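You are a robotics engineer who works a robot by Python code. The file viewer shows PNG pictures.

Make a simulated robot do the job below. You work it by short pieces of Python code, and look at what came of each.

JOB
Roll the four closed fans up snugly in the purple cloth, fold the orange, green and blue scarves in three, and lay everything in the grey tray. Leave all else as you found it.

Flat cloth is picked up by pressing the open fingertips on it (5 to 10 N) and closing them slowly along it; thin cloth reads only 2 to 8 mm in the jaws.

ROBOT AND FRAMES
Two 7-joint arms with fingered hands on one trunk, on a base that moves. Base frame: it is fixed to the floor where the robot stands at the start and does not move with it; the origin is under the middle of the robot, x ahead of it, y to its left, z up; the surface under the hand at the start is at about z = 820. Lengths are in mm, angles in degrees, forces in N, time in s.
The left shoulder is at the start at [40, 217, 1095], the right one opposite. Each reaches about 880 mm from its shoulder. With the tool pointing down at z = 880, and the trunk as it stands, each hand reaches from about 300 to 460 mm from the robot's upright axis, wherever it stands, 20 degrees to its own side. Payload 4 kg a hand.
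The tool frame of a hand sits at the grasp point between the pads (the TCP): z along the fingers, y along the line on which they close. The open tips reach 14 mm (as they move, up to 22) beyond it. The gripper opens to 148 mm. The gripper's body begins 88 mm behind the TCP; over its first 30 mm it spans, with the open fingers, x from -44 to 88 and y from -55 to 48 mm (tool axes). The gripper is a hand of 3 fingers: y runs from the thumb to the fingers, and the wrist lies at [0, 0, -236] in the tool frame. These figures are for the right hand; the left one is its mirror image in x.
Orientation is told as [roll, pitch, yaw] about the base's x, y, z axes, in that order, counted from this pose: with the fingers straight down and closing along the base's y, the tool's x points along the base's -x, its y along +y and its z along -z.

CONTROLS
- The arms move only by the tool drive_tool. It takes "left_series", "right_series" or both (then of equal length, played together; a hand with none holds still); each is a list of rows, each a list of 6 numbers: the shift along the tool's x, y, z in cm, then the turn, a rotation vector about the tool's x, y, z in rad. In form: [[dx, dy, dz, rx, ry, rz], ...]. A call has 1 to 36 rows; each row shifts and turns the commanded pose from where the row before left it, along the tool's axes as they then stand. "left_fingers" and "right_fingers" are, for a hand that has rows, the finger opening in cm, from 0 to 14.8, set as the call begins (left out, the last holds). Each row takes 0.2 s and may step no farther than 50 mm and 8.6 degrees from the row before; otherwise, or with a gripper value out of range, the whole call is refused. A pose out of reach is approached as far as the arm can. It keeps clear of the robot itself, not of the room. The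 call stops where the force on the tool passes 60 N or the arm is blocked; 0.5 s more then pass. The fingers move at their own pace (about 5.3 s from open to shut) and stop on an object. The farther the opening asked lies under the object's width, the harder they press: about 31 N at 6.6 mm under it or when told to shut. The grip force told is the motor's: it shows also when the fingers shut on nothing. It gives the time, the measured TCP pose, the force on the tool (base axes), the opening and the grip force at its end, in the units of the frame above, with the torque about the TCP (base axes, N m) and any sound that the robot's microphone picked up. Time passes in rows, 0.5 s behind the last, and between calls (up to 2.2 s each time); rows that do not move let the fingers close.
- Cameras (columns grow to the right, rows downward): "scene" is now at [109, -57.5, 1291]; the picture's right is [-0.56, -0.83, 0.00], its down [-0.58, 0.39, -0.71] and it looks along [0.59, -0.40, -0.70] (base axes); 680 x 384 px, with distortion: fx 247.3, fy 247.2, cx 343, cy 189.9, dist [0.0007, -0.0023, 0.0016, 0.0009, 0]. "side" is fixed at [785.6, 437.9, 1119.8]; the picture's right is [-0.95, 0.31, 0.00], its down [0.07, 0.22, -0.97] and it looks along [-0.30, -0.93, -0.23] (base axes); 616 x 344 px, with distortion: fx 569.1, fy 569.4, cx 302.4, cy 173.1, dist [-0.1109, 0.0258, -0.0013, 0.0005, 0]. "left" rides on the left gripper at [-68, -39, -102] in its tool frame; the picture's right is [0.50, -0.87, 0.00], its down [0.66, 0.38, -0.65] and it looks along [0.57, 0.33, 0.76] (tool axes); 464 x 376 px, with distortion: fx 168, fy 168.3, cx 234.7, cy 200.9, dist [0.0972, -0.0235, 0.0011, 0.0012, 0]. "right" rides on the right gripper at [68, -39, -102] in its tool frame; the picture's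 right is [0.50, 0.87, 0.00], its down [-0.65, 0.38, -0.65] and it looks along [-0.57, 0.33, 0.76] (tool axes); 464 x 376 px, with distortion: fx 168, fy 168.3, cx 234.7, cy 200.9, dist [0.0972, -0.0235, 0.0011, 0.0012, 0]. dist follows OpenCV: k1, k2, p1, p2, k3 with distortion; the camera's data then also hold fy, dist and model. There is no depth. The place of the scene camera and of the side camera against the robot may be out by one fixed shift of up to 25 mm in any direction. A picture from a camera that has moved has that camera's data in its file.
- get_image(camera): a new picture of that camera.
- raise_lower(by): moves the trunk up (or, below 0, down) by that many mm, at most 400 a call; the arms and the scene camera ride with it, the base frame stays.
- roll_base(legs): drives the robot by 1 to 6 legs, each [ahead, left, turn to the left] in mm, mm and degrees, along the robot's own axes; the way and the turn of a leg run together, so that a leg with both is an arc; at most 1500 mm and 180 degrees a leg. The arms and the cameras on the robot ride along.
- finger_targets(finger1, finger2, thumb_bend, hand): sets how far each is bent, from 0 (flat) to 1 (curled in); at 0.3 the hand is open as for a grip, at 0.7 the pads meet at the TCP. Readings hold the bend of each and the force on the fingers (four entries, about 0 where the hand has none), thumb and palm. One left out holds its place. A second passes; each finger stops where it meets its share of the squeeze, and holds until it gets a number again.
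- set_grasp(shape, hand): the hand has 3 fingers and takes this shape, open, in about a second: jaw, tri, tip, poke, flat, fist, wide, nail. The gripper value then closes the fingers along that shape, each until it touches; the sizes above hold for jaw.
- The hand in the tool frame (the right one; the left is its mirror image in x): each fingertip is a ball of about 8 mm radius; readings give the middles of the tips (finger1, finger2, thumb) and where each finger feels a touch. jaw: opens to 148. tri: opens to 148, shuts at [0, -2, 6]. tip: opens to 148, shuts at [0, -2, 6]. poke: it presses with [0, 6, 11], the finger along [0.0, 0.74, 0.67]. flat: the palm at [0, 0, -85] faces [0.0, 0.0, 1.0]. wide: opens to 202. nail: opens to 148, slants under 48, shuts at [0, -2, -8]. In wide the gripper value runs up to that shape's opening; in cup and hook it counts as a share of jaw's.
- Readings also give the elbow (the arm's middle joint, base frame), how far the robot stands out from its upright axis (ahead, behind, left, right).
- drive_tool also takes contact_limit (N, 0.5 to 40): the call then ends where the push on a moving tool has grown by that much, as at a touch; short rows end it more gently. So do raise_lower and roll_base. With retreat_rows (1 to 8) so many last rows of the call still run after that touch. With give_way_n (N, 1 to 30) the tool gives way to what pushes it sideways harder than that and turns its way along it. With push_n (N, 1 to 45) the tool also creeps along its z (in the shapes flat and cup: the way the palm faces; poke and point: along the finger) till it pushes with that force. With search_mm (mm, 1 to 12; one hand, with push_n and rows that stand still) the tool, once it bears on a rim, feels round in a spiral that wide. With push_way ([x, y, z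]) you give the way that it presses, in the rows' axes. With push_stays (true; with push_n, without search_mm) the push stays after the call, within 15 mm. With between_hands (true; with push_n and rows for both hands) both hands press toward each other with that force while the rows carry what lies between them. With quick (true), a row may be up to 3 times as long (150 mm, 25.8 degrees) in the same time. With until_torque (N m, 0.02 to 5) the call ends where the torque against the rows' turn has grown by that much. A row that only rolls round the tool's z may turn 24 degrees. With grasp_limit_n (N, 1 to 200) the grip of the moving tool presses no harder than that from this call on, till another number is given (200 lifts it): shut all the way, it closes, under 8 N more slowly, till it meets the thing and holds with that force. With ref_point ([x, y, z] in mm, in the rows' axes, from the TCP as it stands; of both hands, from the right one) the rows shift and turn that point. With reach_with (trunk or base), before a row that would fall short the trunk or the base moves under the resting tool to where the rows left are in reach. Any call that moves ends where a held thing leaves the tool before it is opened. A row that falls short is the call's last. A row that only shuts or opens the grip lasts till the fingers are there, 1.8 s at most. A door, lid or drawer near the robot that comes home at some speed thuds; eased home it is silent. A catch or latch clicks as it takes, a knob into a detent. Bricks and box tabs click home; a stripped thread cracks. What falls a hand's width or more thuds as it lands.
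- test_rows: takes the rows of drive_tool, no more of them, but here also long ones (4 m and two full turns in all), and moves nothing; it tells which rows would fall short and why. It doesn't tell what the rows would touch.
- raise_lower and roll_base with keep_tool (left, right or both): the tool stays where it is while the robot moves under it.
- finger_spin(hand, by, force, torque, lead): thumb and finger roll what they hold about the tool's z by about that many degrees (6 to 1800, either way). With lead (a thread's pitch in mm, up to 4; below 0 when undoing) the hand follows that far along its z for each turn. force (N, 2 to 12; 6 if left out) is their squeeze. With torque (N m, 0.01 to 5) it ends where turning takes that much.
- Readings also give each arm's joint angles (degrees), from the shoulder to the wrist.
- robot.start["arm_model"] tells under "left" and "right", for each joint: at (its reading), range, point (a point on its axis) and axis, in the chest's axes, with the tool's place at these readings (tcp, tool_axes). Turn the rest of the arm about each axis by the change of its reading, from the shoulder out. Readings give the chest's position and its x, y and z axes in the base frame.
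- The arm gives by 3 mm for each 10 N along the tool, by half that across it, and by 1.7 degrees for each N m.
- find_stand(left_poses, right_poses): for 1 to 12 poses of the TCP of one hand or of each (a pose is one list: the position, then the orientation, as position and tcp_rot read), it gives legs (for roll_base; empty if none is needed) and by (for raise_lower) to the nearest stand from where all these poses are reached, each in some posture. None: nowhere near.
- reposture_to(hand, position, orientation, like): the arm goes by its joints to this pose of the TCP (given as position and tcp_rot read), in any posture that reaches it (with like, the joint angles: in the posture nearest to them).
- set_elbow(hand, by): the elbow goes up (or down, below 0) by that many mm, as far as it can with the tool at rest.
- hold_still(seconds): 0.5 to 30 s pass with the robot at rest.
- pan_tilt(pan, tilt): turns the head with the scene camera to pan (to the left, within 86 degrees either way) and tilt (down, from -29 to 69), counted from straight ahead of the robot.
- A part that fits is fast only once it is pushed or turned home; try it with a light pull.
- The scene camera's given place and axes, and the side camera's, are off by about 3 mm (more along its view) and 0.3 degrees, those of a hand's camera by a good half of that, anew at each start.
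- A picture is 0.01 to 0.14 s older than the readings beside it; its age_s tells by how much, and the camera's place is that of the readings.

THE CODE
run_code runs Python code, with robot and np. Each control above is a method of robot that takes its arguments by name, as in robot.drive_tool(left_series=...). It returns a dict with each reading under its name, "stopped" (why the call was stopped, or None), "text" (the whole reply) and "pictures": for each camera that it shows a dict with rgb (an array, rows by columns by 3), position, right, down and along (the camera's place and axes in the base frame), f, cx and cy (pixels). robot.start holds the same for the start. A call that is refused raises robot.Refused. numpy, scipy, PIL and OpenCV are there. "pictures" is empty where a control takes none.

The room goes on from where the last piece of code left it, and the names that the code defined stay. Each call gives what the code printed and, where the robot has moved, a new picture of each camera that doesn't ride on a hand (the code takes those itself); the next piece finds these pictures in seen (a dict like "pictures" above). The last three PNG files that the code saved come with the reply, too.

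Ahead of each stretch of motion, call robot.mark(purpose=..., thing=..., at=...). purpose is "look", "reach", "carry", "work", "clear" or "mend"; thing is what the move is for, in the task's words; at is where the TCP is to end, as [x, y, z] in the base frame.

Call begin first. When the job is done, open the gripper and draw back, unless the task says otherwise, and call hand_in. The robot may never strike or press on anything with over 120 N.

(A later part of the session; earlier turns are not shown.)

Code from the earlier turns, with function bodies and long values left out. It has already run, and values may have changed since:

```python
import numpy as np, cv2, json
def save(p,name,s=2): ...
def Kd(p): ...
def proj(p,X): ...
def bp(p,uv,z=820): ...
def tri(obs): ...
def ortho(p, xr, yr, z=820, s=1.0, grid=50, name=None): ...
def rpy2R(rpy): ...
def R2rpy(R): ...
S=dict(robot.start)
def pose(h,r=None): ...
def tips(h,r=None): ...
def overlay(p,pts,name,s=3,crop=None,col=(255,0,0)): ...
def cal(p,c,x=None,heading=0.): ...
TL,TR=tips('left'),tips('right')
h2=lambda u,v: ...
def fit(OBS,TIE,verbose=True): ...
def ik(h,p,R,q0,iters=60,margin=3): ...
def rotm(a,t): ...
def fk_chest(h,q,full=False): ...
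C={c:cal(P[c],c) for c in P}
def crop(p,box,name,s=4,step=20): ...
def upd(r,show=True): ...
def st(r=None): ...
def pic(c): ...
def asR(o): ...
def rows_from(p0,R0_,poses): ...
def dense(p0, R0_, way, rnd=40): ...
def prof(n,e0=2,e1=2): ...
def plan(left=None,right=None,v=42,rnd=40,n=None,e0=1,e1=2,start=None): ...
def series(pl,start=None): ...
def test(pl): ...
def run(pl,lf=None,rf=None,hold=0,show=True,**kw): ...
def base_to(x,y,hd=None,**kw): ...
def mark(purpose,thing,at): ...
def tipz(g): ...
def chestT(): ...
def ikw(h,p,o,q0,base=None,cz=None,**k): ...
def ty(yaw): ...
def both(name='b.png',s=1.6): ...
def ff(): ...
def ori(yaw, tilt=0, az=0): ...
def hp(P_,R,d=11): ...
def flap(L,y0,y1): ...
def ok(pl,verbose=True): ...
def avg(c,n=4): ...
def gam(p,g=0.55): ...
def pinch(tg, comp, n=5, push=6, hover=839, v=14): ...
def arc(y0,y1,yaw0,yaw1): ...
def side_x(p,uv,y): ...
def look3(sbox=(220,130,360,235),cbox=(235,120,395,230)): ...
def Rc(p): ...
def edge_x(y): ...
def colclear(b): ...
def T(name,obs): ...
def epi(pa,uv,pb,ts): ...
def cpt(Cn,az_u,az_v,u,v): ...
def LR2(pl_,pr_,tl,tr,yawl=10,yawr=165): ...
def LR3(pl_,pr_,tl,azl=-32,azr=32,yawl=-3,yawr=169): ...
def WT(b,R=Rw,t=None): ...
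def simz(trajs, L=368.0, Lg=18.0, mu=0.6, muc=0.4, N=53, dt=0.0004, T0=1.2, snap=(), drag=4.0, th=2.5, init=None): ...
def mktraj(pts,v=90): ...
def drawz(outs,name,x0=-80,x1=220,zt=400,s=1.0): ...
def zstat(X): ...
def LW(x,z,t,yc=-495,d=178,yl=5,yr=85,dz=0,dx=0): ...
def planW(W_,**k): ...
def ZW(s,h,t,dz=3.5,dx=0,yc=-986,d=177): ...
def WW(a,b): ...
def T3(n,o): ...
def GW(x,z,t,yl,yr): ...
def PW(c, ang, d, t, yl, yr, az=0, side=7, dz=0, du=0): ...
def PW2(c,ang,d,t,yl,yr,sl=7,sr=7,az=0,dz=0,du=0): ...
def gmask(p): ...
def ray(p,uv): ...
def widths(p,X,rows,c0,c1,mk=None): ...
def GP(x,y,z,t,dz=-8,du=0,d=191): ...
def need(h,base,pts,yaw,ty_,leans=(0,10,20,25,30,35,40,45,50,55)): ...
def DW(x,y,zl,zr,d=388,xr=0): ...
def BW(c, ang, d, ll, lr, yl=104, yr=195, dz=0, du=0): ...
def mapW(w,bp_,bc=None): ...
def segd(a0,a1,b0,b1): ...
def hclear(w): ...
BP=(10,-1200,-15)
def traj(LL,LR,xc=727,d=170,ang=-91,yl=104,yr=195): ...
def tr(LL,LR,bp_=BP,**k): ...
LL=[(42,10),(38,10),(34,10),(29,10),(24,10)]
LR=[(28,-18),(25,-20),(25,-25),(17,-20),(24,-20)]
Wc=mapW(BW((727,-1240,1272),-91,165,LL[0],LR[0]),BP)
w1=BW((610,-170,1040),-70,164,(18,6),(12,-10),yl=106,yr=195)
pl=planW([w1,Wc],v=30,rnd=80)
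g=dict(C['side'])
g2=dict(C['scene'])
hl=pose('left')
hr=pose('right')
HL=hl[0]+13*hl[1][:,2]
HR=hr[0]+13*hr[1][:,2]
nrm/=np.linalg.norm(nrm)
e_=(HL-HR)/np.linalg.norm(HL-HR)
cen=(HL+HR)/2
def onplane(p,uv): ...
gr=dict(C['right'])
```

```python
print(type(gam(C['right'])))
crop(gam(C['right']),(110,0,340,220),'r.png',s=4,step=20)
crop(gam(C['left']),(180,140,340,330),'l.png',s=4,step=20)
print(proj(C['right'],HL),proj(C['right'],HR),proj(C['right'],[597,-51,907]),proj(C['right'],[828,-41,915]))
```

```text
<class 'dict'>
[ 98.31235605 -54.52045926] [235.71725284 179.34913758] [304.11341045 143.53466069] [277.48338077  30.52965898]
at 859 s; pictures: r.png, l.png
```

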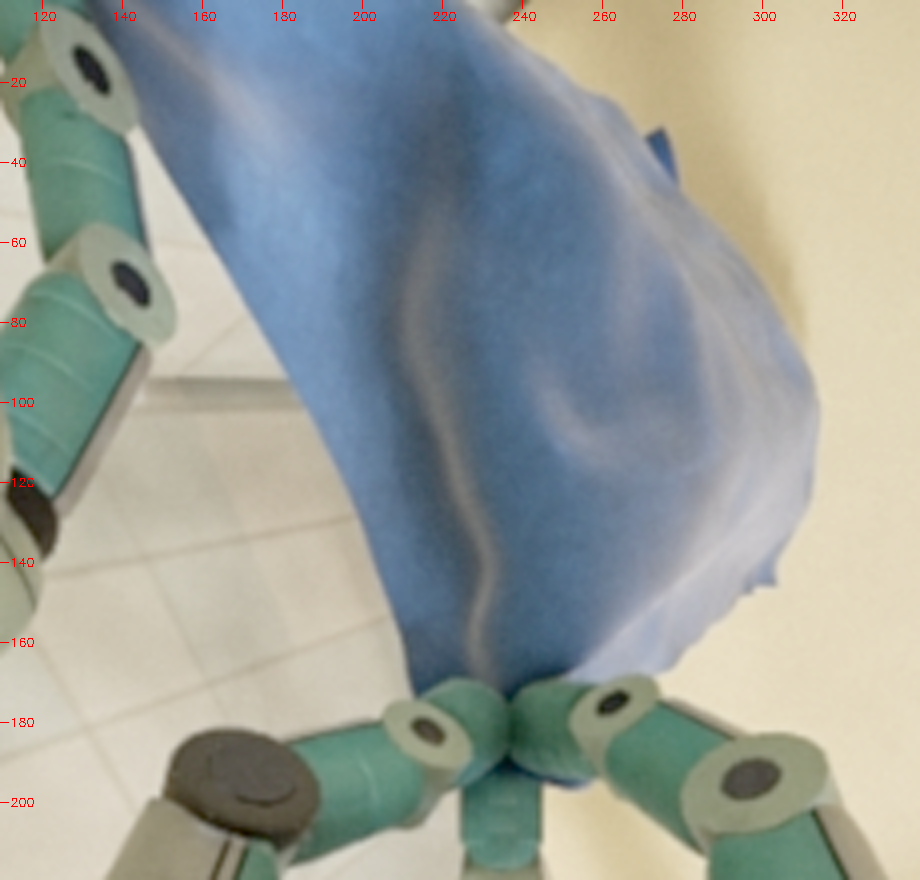

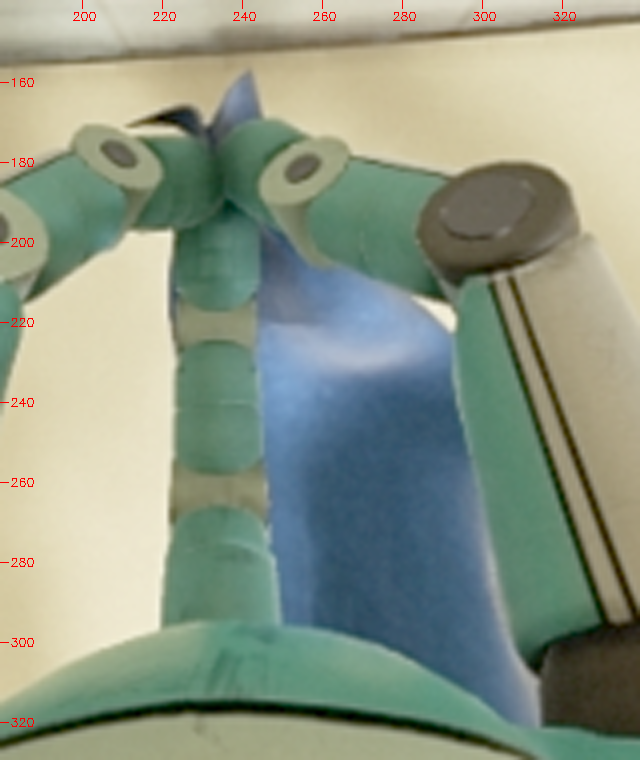

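```python
crop(gam(C['scene']),(110,300,330,384),'s.png',s=5,step=20)
crop(gam(C['right']),(230,200,464,376),'r.png',s=4,step=20)
print(S['stands out'])
def arcpath(b0,leg,n=20):
    x,y,h=b0;out=[]
    for i in range(n):
        a=np.radians(h+leg[2]/n/2);x+=(np.cos(a)*leg[0]-np.sin(a)*leg[1])/n;y+=(np.sin(a)*leg[0]+np.cos(a)*leg[1])/n;h+=leg[2]/n
        out.append((x,y,h))
    return np.array(out)
def legto(b0,b1):
    dh=b1[2]-b0[2];a=np.radians(b0[2]+dh/2);dx,dy=b1[0]-b0[0],b1[1]-b0[1]
    k=1 if abs(dh)<1e-6 else np.radians(dh/2)/np.sin(np.radians(dh/2))
    return [float(k*(np.cos(a)*dx+np.sin(a)*dy)),float(k*(-np.sin(a)*dx+np.cos(a)*dy)),float(dh)]
b0=S['robot x, y, heading']
print('now',colclear(np.array(b0)))
for mid in [(-25,-700,-7),(-30,-720,-7.5),(-20,-1000,0.5)]:
    for end in [(10,-1200,-15),(0,-1200,-15)]:
        l1=legto(b0,mid);l2=legto(mid,end);P_=np.vstack([arcpath(b0,l1),arcpath(mid,l2)])
        print(mid,end,np.round([colclear(p) for p in P_[::3]]),round(colclear(P_[-1])))
```

```text
[790.0, 280.0, 320.0, 280.0]
now 39.412925816526695
(-25, -700, -7) (10, -1200, -15) [40. 42. 44. 46. 49. 54. 60. 55. 44. 35. 27. 21. 17. 14.] 14
(-25, -700, -7) (0, -1200, -15) [40. 42. 44. 46. 49. 54. 60. 56. 46. 39. 33. 28. 25. 24.] 24
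(-30, -720, -7.5) (10, -1200, -15) [40. 42. 44. 47. 51. 56. 64. 59. 48. 38. 30. 23. 18. 14.] 14
(-30, -720, -7.5) (0, -1200, -15) [40. 42. 44. 47. 51. 56. 64. 60. 50. 42. 35. 30. 27. 24.] 24
(-20, -1000, 0.5) (10, -1200, -15) [40. 43. 45. 48. 52. 55. 59. 55. 45. 36. 28. 22. 17. 14.] 14
(-20, -1000, 0.5) (0, -1200, -15) [40. 43. 45. 48. 52. 55. 59. 56. 47. 40. 33. 29. 26. 24.] 24
at 859 s; pictures: s.png, r.png
```

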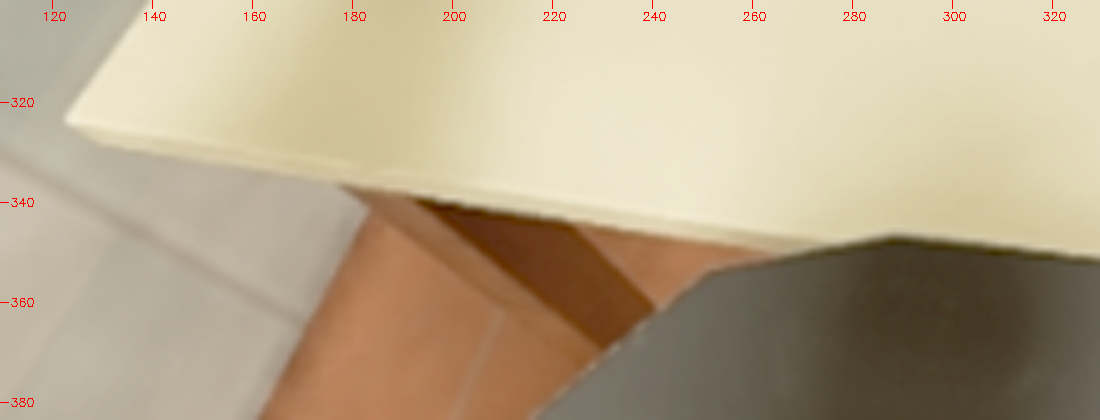

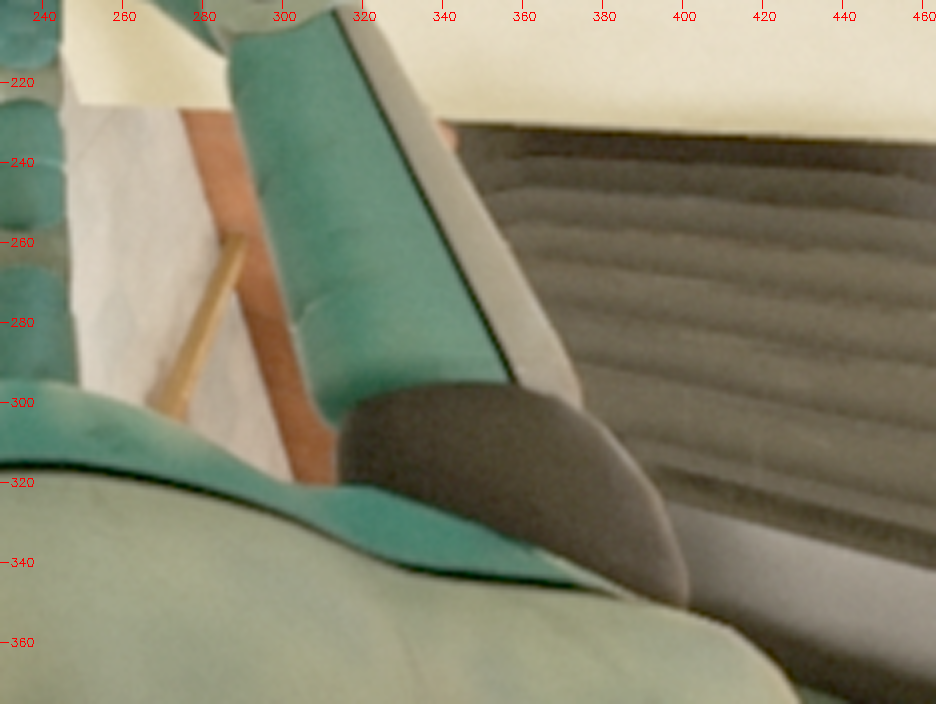

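```python
p=C['scene'];o=np.array(p['position'])
cor=np.ravel(bp(p,(122.5,324),820.5));print('corner',cor,o)
az=[]
for uv in [(177,337),(229,372),(192,339),(231,369),(224,344),(240,361)]:
    d_=np.ravel(ray(p,uv));az.append(np.degrees(np.arctan2(d_[1],d_[0])))
print(np.round(az,1))
best=[]
for a in range(10,140,2):
  for b in range(10,140,2):
    for s_ in range(30,80,2):
        x0=cor[0]+a;y1=cor[1]-b
        pts=np.array([[x0,y1],[x0,y1-s_],[x0+s_,y1-s_]])-o[:2]
        e=np.degrees(np.arctan2(pts[:,1],pts[:,0]))-np.array([az[0],az[2],az[4]])
        best.append((np.abs(e).sum(),a,b,s_))
best.sort();print(best[:8]);print([b for b in best if b[1]==b[2]][:4])
```

```text
corner [291.26097379 274.34643383 820.5       ] [ 151.17450419 -207.36499258 1371.83569978]
[69.8 68.7 67.9 67.5 63.  63.3]
[(np.float64(0.06592306386826152), 24, 36, 42), (np.float64(0.07458096025355587), 32, 14, 44), (np.float64(0.0817475848508451), 34, 10, 44), (np.float64(0.0901931402773215), 26, 32, 42), (np.float64(0.0954495898624188), 16, 58, 40), (np.float64(0.11395433703436453), 10, 74, 38), (np.float64(0.1300660253341377), 22, 40, 42), (np.float64(0.13234911207704414), 14, 62, 40)]
[(np.float64(0.19683249115495727), 28, 28, 42), (np.float64(0.3546958552512862), 26, 26, 44), (np.float64(0.4327206854835097), 28, 28, 40), (np.float64(0.582925122779983), 26, 26, 46)]
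at 859 s; pictures: none, as the robot has not moved
```

```python
def legclear(b):
    c,s=np.cos(np.radians(b[2])),np.sin(np.radians(b[2]));o=[]
    for P_ in[(288,-1233),(288,-1277)]:
        dx,dy=P_[0]-b[0],P_[1]-b[1];o.append(max(abs(c*dx+s*dy),abs(-s*dx+c*dy))-280)
    return round(min(o))
def tr2(b,LL,LR,**k):
    W=traj(LL,LR,**k);Wm=[mapW(w,b) for w in W]
    t=test(planW(Wm[1:],v=48,n=30))
    print(b,'col',round(colclear(np.array(b))),'leg',legclear(b),t.split('\nleft fingertips')[0][:150].replace('\n',' | '))
for b in [(5,-1130,-15),(0,-1150,-15),(5,-1100,-15),(10,-1100,-10),(0,-1130,-20),(-5,-1160,-15),(5,-1120,-12)]:
    tr2(b,LL,LR)
```

```text
(5, -1130, -15) col 20 leg 20 left hand would fall short: row 23 (row 23: the arm is stretched; short by 16.0 mm and 1.0 degrees; another posture of the arm reaches the last pose; 
(0, -1150, -15) col 25 leg 20 left hand would fall short: row 23 (row 23: the arm is stretched; short by 9.0 mm and 0.0 degrees; another posture of the arm reaches the last pose; w
(5, -1100, -15) col 21 leg 28 left hand would fall short: row 6, 22, 23 (row 6: the arm is stretched; short by 18.0 mm and 1.0 degrees; the last pose is in reach with the trunk mov
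(10, -1100, -10) col 19 leg 17 left hand would fall short: row 5, 6, 7, 23, 24 (row 5: the arm is stretched; short by 9.0 mm and 0.0 degrees; no clear posture reaches the last pose 
(0, -1130, -20) col 22 leg 26 every row is in reach
(-5, -1160, -15) col 30 leg 22 left hand would fall short: row 23, 26 (row 23: the arm is stretched; short by 10.0 mm and 0.0 degrees; another posture of the arm reaches the last po
(5, -1120, -12) col 22 leg 20 left hand would fall short: row 6, 22, 23 (row 6: the arm is stretched; short by 23.0 mm and 1.0 degrees; the last pose is in reach with the trunk mov
at 859 s; pictures: scene, side
```

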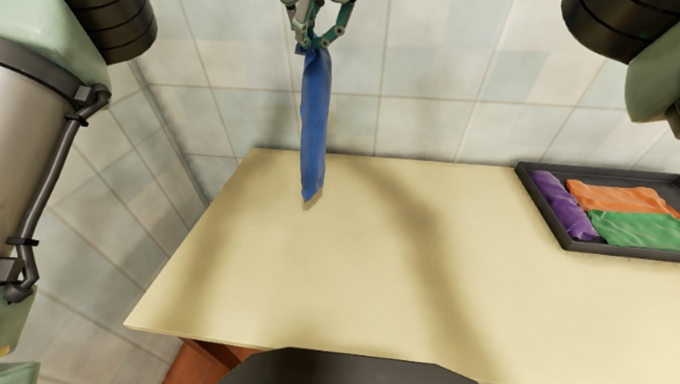

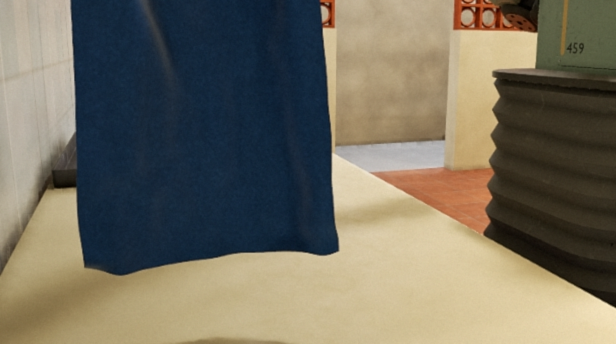

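```python
b0=S['robot x, y, heading'];end=(-2,-1128,-20);mid=(-35,-680,-9)
l1=legto(b0,mid);l2=legto(mid,end);P_=np.vstack([arcpath(b0,l1),arcpath(mid,l2)])
print(l1,l2,np.round([colclear(p) for p in P_[::3]]),[legclear(p) for p in P_[24::3]],round(colclear(P_[-1])))
wend=mapW((pose('left'),pose('right')),b0,end)
print([np.round(p) for p,R in wend])
mark('carry','blue scarf',wend[0][0])
r=upd(robot.roll_base(legs=[l1,l2]))
print(r['text'][-400:] if r['stopped'] else '')
print(colclear(np.array(S['robot x, y, heading'])),legclear(S['robot x, y, heading']))
both('a.png',2)
```

```text
[-15.232777742138708, -461.0217720146359, -9.5] [144.3406873052228, -426.12173031841513, -11.0] [40. 43. 45. 48. 53. 59. 68. 62. 51. 42. 35. 29. 26. 24.] [110, 98, 84, 68, 49, 28] 24
[array([  782., -1237.,  1282.]), array([  619., -1225.,  1283.])]
t 865.3 stopped: None base [3.1, -1135.6, -19.6] chest [7.6, -1137.5, 1184.9]
  left [784.4, -1243.4, 1282.5] [-20.6, -38.4, 11.9] F [0.1, 0.1, -1.2] gap 1.4 g 30.1 q [122, 9, -114, 36, -98, 79, -62]
  right [622.1, -1232.3, 1283.5] [-32.0, -8.5, 106.4] F [0.1, 0.2, 0.8] gap 0.0 g 30.1 q [124, -3, -96, 46, -87, 89, -8]

19.575303815606475 21
at 866 s; pictures: scene, side, a.png
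```

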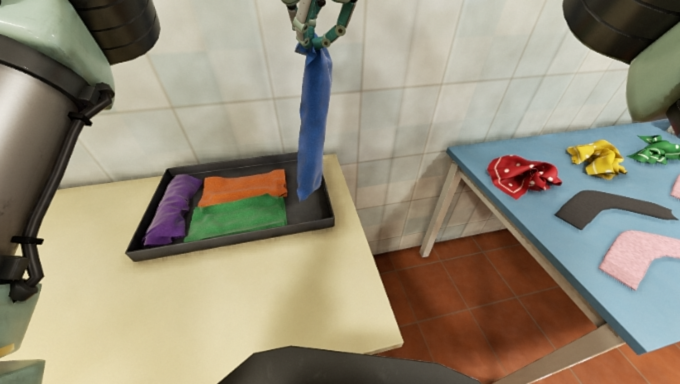

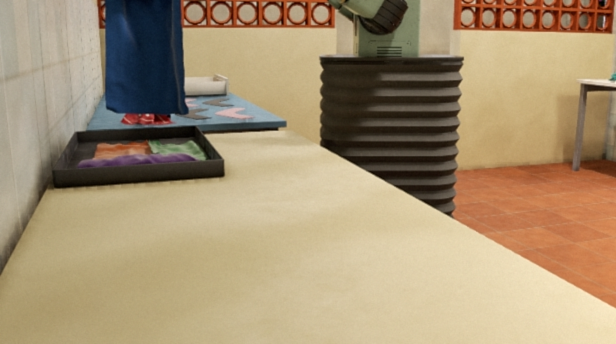

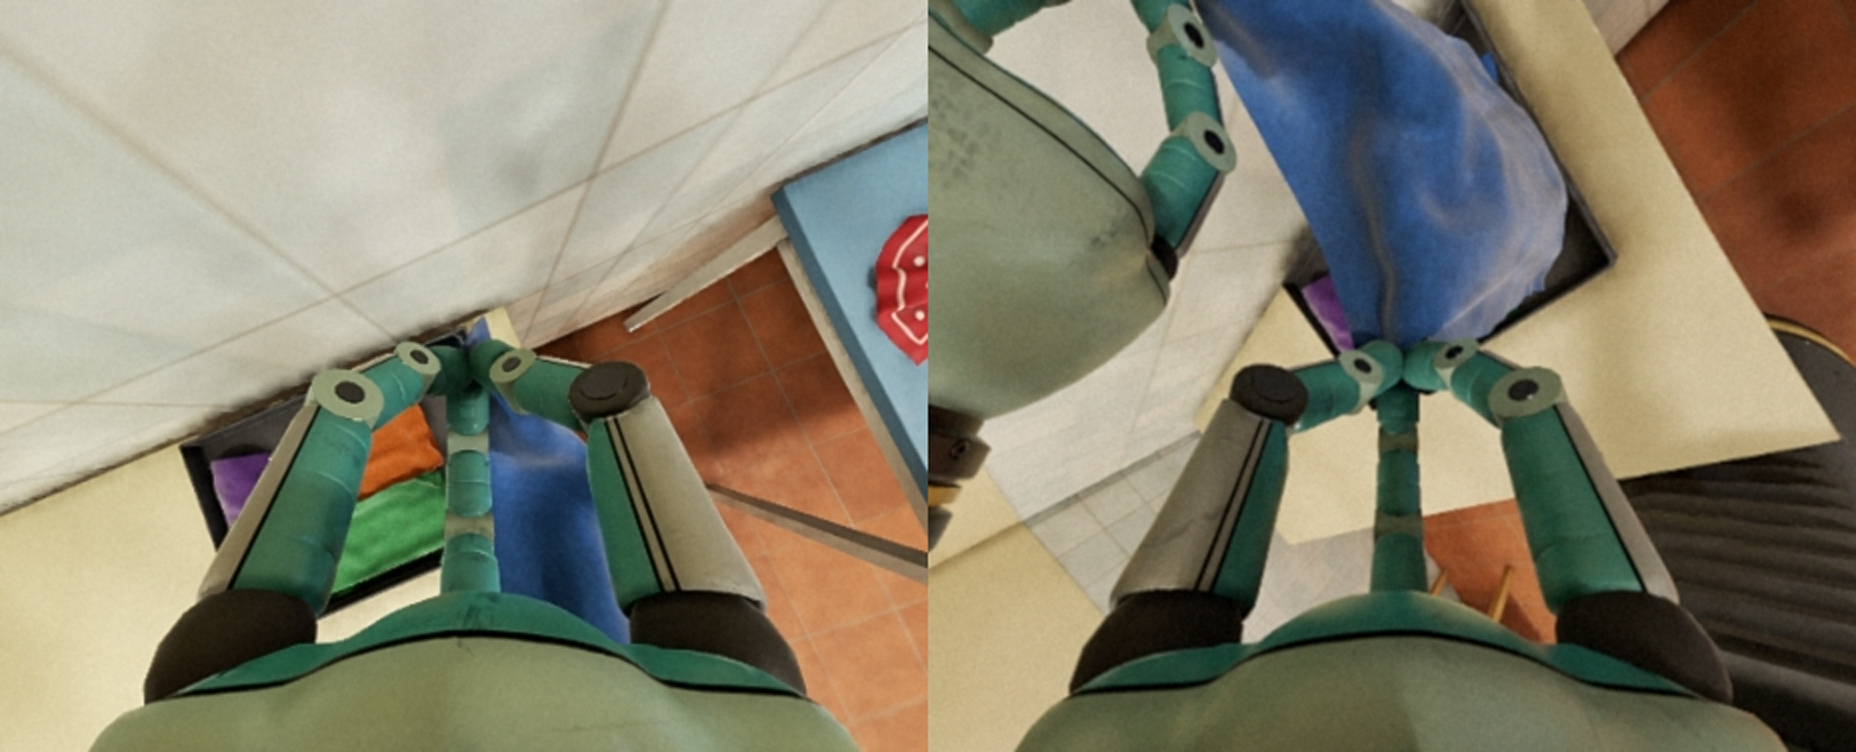

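```python
avg('side',4);avg('scene',5);avg('right',3);avg('left',3)
crop(gam(C['scene']),(250,140,350,245),'s.png',s=9,step=10)
crop(gam(C['side']),(70,60,240,190),'d.png',s=6,step=10)
crop(gam(C['right']),(250,0,370,190),'r.png',s=5,step=10)
```

```text
at 868 s; pictures: s.png, d.png, r.png
```

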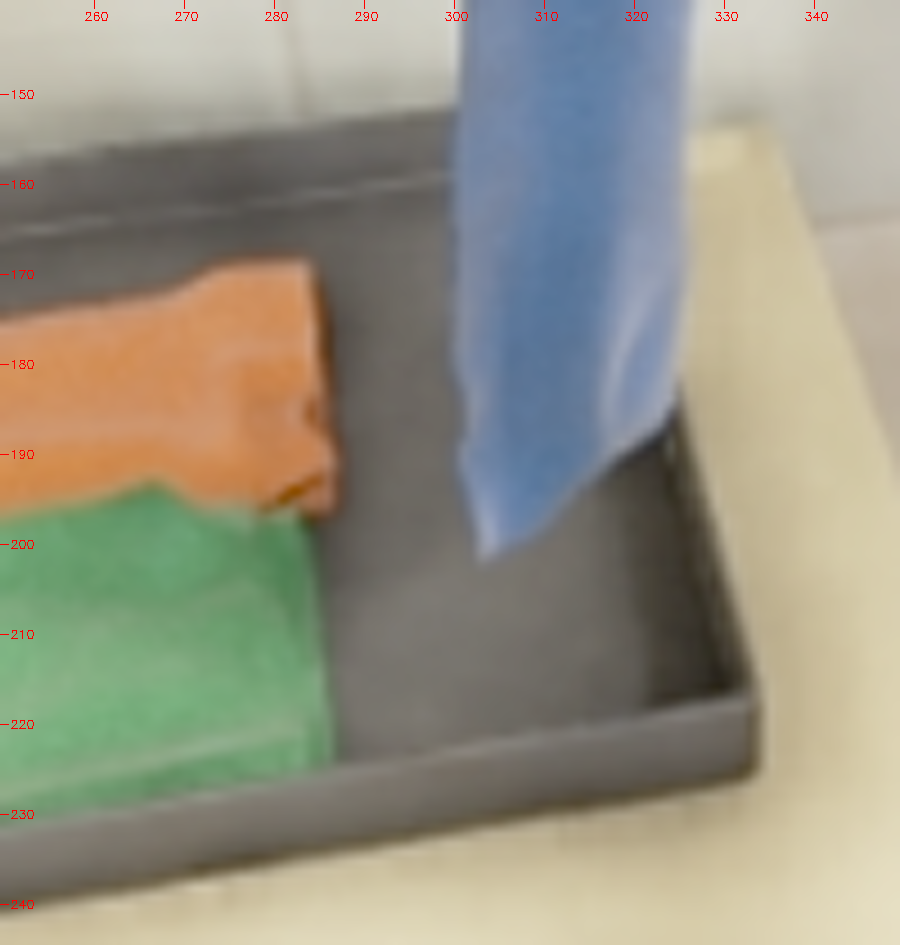

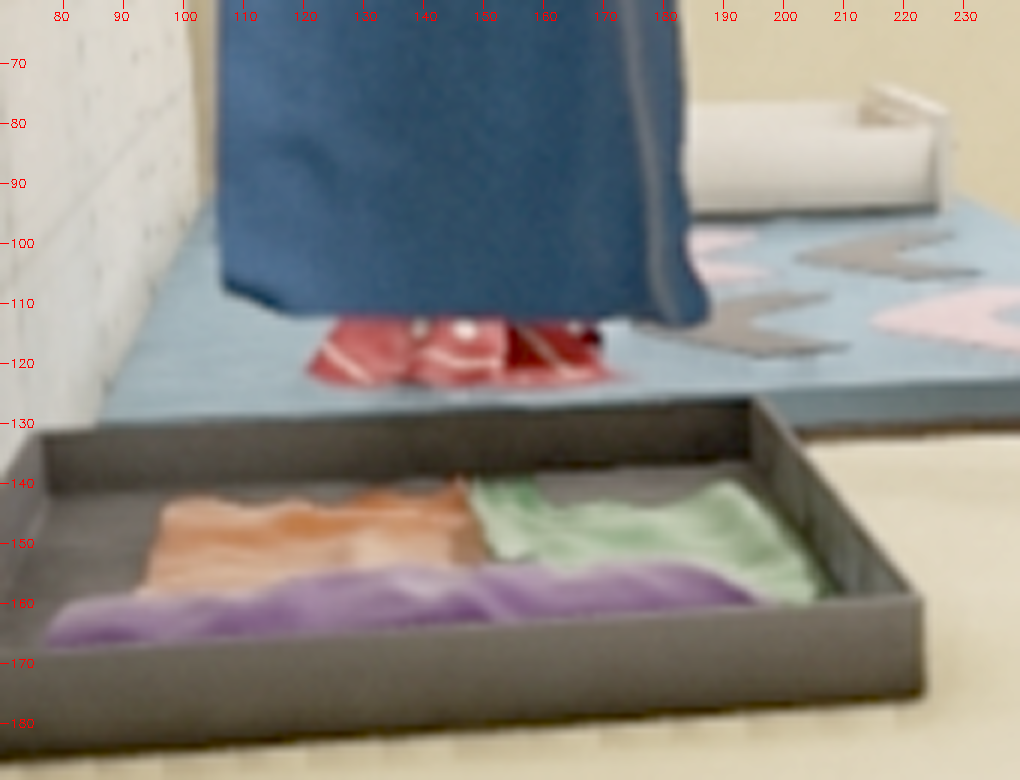

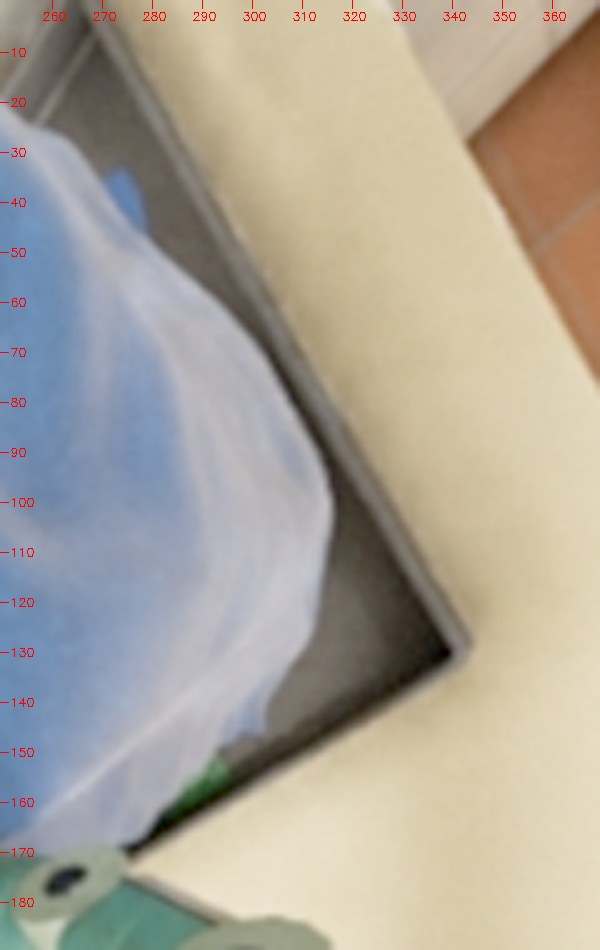

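```python
T3('tray near right rim corner',[(C['scene'],(333.3,216.5)),(C['right'],(342.5,130.5)),(C['side'],(196,126))])
T3('near bottom',[(C['scene'],(303.5,202)),(C['right'],(302,146)),(C['side'],(187.5,112.5))])
T3('far bottom',[(C['right'],(274,33)),(C['side'],(106.5,108))])
print('far rim corner',bp(C['right'],(267,0),865), bp(C['right'],(300,55),865),bp(C['right'],(340,130),865))
print('belly',bp(C['scene'],(324,187),905),bp(C['scene'],(318,191),905),bp(C['scene'],(310,198),905))
print('orange end',bp(C['scene'],(284,169),840),bp(C['scene'],(286.5,196),840),'green',bp(C['scene'],(286.5,223),835),bp(C['scene'],(284,198),835))
for h in('left','right'):
    p,R=pose(h);print(h,p+13*R[:,2])
import types
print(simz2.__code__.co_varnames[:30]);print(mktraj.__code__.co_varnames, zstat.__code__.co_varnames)
```

```text
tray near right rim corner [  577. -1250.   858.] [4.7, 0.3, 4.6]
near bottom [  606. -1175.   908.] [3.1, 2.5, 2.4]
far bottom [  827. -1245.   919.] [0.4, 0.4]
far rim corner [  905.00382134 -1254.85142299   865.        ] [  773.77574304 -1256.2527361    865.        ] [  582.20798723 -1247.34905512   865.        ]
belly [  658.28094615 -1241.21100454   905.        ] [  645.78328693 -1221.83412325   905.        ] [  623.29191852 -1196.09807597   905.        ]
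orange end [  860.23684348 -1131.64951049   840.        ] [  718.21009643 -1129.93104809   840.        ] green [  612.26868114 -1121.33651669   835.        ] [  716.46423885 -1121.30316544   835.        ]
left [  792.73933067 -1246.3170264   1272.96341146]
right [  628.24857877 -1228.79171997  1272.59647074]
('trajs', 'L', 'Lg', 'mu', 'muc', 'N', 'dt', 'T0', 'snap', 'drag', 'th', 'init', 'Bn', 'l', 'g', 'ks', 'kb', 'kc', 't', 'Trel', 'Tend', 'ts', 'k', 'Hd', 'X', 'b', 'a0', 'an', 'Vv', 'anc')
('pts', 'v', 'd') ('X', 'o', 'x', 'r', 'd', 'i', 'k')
at 868 s; pictures: none, as the robot has not moved
```

```python
import time
cands=[[(0,366),(0,330),(175,268),(159,238),(0,131),(4,109),(46,71),(90,30),(109,14)],
       [(0,366),(0,330),(178,260),(162,230),(-2,123),(2,101),(44,64),(88,26),(107,14)],
       [(0,366),(0,330),(182,260),(166,230),(-6,125),(-2,103),(42,66),(88,28),(109,14)],
       [(0,366),(0,330),(172,262),(156,232),(-8,127),(-4,105),(40,68),(86,30),(107,14)]]
t0=time.time()
try:
    outs=simz2([mktraj(c) for c in cands],L=366,Lg=25)
    print(type(outs),time.time()-t0)
    X=outs[0] if isinstance(outs,tuple) else outs
    print(np.shape(X) if not isinstance(X,(list,dict)) else len(X))
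except Exception as e:
    import traceback;traceback.print_exc()
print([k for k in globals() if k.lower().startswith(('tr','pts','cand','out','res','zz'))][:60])
```

```text
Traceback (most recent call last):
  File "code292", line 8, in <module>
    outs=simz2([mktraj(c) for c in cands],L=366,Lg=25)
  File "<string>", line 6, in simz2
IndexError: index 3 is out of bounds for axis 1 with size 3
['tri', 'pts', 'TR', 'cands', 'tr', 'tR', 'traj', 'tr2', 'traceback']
at 868 s; pictures: none, as the robot has not moved
```

```python
print(mktraj(cands[0])[:3], np.shape(mktraj(cands[0])))
print(type(TR), np.shape(TR) if not isinstance(TR,dict) else TR.keys())
import dis,io,contextlib
b=io.StringIO()
with contextlib.redirect_stdout(b): dis.dis(simz2)
lines=b.getvalue().split('\n')
# compact listing
out=[];cur=''
for l in lines[:520]:
    parts=l.split()
    if not parts: continue
    if '(' in l: cur+=' '+l[l.index('(')+1:l.rindex(')')]
    if 'STORE' in l: out.append(cur+' <=');cur=''
print('\n'.join(out)[:3500])
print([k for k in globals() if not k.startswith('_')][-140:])
```

```text
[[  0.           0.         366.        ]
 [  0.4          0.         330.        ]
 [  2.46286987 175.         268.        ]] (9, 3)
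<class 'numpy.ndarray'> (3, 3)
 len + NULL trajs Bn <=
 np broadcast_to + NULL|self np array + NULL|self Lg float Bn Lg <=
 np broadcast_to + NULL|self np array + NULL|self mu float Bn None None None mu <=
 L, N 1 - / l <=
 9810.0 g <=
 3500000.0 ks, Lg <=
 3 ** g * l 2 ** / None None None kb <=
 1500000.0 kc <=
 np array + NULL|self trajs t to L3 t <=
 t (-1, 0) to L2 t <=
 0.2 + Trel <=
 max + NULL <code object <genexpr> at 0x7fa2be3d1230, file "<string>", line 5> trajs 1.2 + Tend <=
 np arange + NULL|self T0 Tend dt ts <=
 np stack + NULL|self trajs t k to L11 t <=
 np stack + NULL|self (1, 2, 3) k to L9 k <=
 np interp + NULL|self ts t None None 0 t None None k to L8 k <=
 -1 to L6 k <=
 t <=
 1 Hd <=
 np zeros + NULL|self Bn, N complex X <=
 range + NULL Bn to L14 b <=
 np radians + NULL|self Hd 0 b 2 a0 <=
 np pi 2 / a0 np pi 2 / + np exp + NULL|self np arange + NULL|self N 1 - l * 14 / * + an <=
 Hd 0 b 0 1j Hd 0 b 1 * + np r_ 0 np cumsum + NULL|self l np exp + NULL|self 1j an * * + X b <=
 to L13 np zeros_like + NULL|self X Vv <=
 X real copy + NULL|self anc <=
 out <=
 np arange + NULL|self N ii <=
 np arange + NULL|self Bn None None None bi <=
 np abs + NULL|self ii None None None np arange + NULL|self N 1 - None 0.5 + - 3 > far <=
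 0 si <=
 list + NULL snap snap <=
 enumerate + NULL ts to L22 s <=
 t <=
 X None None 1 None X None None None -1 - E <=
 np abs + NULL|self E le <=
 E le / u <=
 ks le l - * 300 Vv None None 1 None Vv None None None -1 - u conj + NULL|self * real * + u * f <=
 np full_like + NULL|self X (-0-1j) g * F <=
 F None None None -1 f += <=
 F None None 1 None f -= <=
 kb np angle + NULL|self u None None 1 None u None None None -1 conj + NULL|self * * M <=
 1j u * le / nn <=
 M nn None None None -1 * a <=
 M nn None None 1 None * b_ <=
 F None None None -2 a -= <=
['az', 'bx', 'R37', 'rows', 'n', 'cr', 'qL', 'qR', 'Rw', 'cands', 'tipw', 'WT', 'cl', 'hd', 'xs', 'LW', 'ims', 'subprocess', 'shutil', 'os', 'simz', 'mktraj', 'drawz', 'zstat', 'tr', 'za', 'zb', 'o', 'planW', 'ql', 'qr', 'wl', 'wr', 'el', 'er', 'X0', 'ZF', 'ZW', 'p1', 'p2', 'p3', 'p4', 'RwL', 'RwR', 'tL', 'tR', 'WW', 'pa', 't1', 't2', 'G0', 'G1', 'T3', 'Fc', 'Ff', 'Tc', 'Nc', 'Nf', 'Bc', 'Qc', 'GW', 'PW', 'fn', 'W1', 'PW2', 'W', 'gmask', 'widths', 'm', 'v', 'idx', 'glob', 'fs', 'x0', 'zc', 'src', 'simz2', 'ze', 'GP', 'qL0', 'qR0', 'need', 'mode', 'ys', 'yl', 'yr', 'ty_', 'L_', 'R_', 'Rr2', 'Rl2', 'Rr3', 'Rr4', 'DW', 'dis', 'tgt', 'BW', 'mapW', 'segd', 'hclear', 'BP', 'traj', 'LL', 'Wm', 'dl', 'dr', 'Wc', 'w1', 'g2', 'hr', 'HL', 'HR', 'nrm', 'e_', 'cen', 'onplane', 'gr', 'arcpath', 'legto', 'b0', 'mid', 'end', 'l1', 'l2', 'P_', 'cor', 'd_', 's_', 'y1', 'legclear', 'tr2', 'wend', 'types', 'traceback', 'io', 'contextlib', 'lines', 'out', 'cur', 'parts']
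at 868 s; pictures: none, as the robot has not moved
```

```python
def tj(c,ang=-110):
    t=mktraj(c);return np.c_[t,np.full(len(t),ang)]
cands=[[(0,374),(0,334),(175,268),(159,238),(0,131),(4,109),(46,71),(90,30),(109,14)],  # green as run
       ]
t0=time.time()
o_g=simz2([tj(cands[0])],L=374,Lg=25)
print('green',zstat(o_g[-1][0]),time.time()-t0)
cb=[[(0,366),(0,328),(175,262),(159,232),(0,126),(4,105),(46,68),(90,28),(107,14)],
    [(0,366),(0,328),(178,254),(162,224),(-4,120),(0,99),(42,63),(86,26),(105,14)],
    [(0,366),(0,328),(184,254),(168,224),(-4,120),(0,99),(42,63),(86,26),(105,14)],
    [(0,366),(0,328),(172,250),(156,220),(-8,120),(-4,99),(40,63),(84,26),(105,14)]]
for Lg in(18,25):
    o_b=simz2([tj(c) for c in cb],L=366,Lg=Lg)
    for X in o_b[-1]: print(Lg,zstat(X))
print(time.time()-t0)
```

```text
Traceback (most recent call last):
  File "code295", line 7, in <module>
    print('green',zstat(o_g[-1][0]),time.time()-t0)
                  ~~~~~^^^^^^^^^^^^
  File "code159", line 55, in zstat
    r=x.real;d=np.sign(np.diff(r));k=[i+1 for i in range(len(d)-1) if d[i]*d[i+1]<0]
                       ~~~~~~~^^^
ValueError: diff requires input that is at least one dimensional
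at 868 s; pictures: none, as the robot has not moved
```

```python
t0=time.time()
print('green',zstat(o_g[-1]))
cb=[[(0,366),(0,328),(175,262),(159,232),(0,126),(4,105),(46,68),(90,28),(107,14)],
    [(0,366),(0,328),(178,254),(162,224),(-4,120),(0,99),(42,63),(86,26),(105,14)],
    [(0,366),(0,328),(184,254),(168,224),(-4,120),(0,99),(42,63),(86,26),(105,14)],
    [(0,366),(0,328),(172,250),(156,220),(-8,120),(-4,99),(40,63),(84,26),(105,14)]]
for Lg in(18,25):
    o_b=simz2([tj(c) for c in cb],L=366,Lg=Lg)
    print(Lg,zstat(o_b[-1]))
print(time.time()-t0)
```

```text
green [{'free': -7, 'folds': [127, -10], 'hold': 61, 'hmax': 26}]
18 [{'free': -7, 'folds': [128, 10], 'hold': 101, 'hmax': 19}, {'free': -7, 'folds': [131, 12], 'hold': 101, 'hmax': 18}, {'free': -7, 'folds': [131, 13], 'hold': 101, 'hmax': 18}, {'free': -7, 'folds': [128, 8], 'hold': 98, 'hmax': 19}]
25 [{'free': 2, 'folds': [131, -7], 'hold': 62, 'hmax': 26}, {'free': -1, 'folds': [129, -6], 'hold': 62, 'hmax': 26}, {'free': 0, 'folds': [130, -5], 'hold': 64, 'hmax': 26}, {'free': -4, 'folds': [127, -9], 'hold': 58, 'hmax': 26}]
5.115265846252441
at 868 s; pictures: none, as the robot has not moved
```

```python
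YW=-1251;ZF0=826
def BWp(y,z,xc=742,ang=-91.2,d=167,dz=-3,add=0,du=0):
    zs=[1272,1160,1092,957,842]
    f=lambda L:tuple(np.interp(-z,[-a for a in zs],[l[i] for l in L]) for i in (0,1))
    ll=f(LL);lr=f(LR)
    return BW((xc,y,z),ang,d,(ll[0]+add,ll[1]),lr,dz=dz,du=du)
LL=[(42,10),(40,10),(38,10),(36,12),(30,10)]
LR=[(28,-18),(26,-20),(26,-25),(20,-18),(24,-18)]
rel=[(0,328),(178,256),(162,226),(-3,121),(1,100),(43,64),(87,28),(108,16)]
def full(xc):
    return [BWp(-1222,1206,xc,ang=-86),BWp(-1278,1200,xc,ang=-82)]+[BWp(YW+a,ZF0+b,xc) for a,b in rel]
for xc in(735,742,748):
    W=full(xc);print(xc,min(hclear(w)[0] for w in W),test(planW(W,v=45,n=36,rnd=15)).split('\nleft fingertips')[0][:300])
```

```text
735 120 every row is in reach
742 120 every row is in reach
748 120 every row is in reach
at 868 s; pictures: scene, side
```

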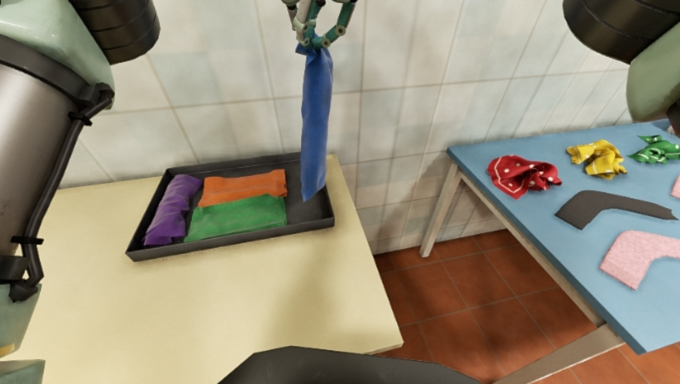

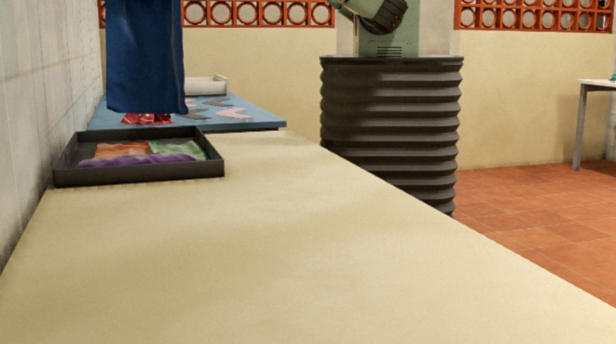

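```python
XC=745
W=[BWp(-1212,1250,738,ang=-89,d=166,dz=0),BWp(-1214,1203,XC,ang=-86,dz=-1),BWp(-1280,1201,XC,ang=-82,dz=-1)]
pl=planW(W,v=16,rnd=20)
mark('work','blue scarf',W[-1][0][0])
if ok(pl): r=run(pl,hold=2)
avg('side',3);avg('scene',4);avg('right',3)
crop(gam(C['scene']),(250,110,370,245),'s.png',s=7,step=10)
crop(gam(C['side']),(60,40,240,190),'d.png',s=5,step=10)
crop(gam(C['right']),(150,0,400,210),'r.png',s=4,step=20)
```

```text
left hand would fall short: row 11 (row 11: the arm is stretched; short by 5.0 mm and 0.0 degrees; no clear posture reaches the last pose from here; it does with the base 71.0 mm ahead and -71.0 to the left; it does with the tool turned by [-22.0, -11.0, -17.0] degrees about the base axes; with reach_with the robot looks for a place from which the rows are in reach)
left fingertips at the last pose, as now bent (base frame): [[825.0, -1261.0, 1206.0], [817.0, -1265.0, 1201.0], [825.0, -1275.0, 1208.0]]
right fingertips at the last pose, as now bent (base frame): [[657.0, -1302.0, 1204.0], [651.0, -1289.0, 1206.0], [664.0, -1292.0, 1211.0]]
at 868 s; pictures: scene, side, s.png, d.png, r.png
```

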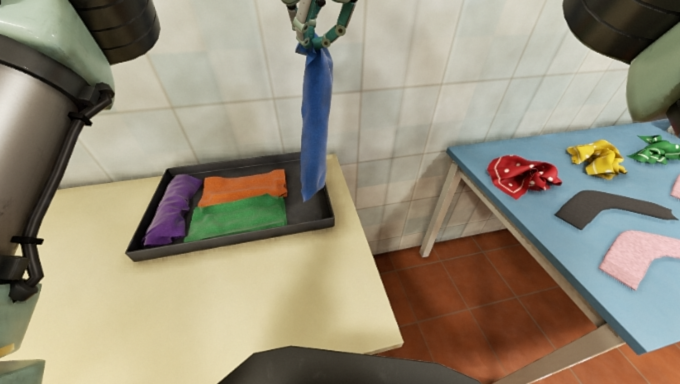

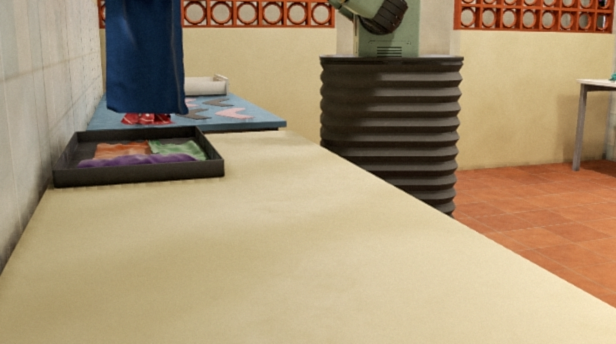

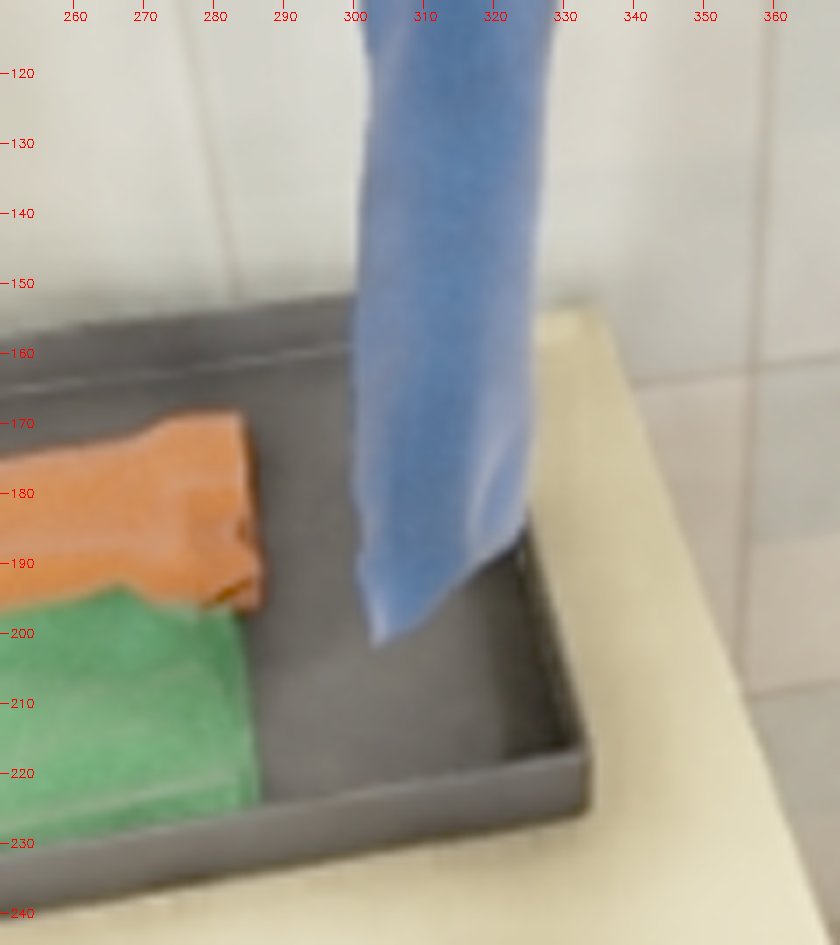

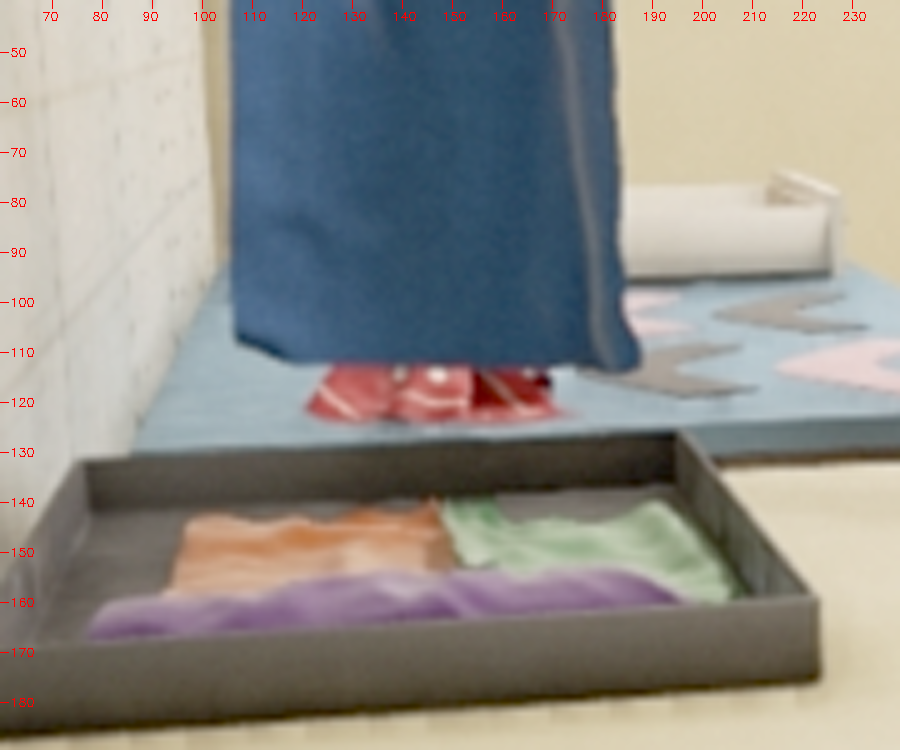

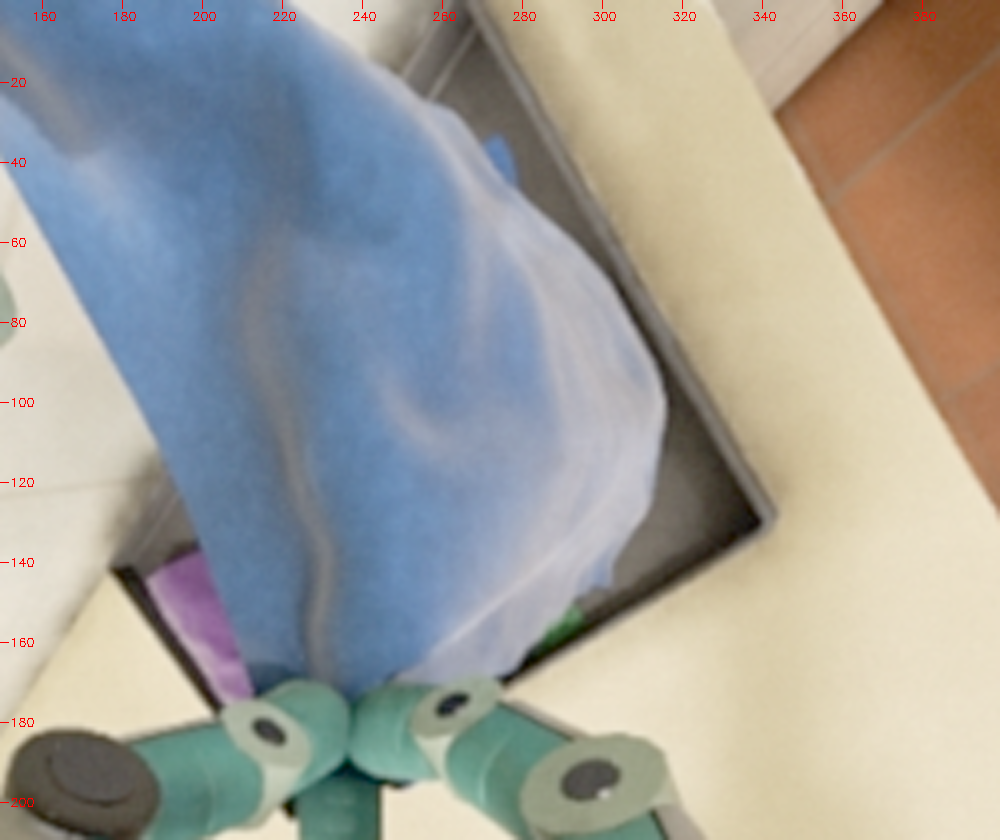

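```python
XC=742
W=[BWp(-1212,1250,736,ang=-89,d=166,dz=0,add=1),BWp(-1214,1203,XC,ang=-86,dz=-1,add=2),BWp(-1280,1201,XC,ang=-82,dz=-1,add=4)]
pl=planW(W,v=16,rnd=20)
mark('work','blue scarf',W[-1][0][0])
if ok(pl):
    r=run(pl,hold=2)
    avg('side',3);avg('scene',4);avg('right',3)
    crop(gam(C['scene']),(250,110,370,245),'s.png',s=7,step=10)
    crop(gam(C['side']),(60,40,240,190),'d.png',s=5,step=10)
    crop(gam(C['right']),(150,0,400,210),'r.png',s=4,step=20)
```

```text
t 872.3 stopped: None base [3.1, -1135.6, -19.7] chest [8.0, -1138.5, 1184.9]
  left [815.7, -1267.1, 1208.9] [-28.2, -37.3, 27.7] F [0.0, 0.9, -1.0] gap 1.4 g 30.4 q [114, 6, -115, 35, -104, 70, -40]
  right [653.4, -1295.8, 1212.9] [-32.4, -5.7, 119.3] F [0.1, 0.6, 0.8] gap 0.0 g 29.9 q [114, 1, -96, 42, -86, 86, -31]
   err left [ 0.  -1.  -0.2] 0.2 rows 14
   err right [-0.4  0.1 -0.1] 0.4 rows 14
at 873 s; pictures: scene, side, s.png, d.png, r.png
```

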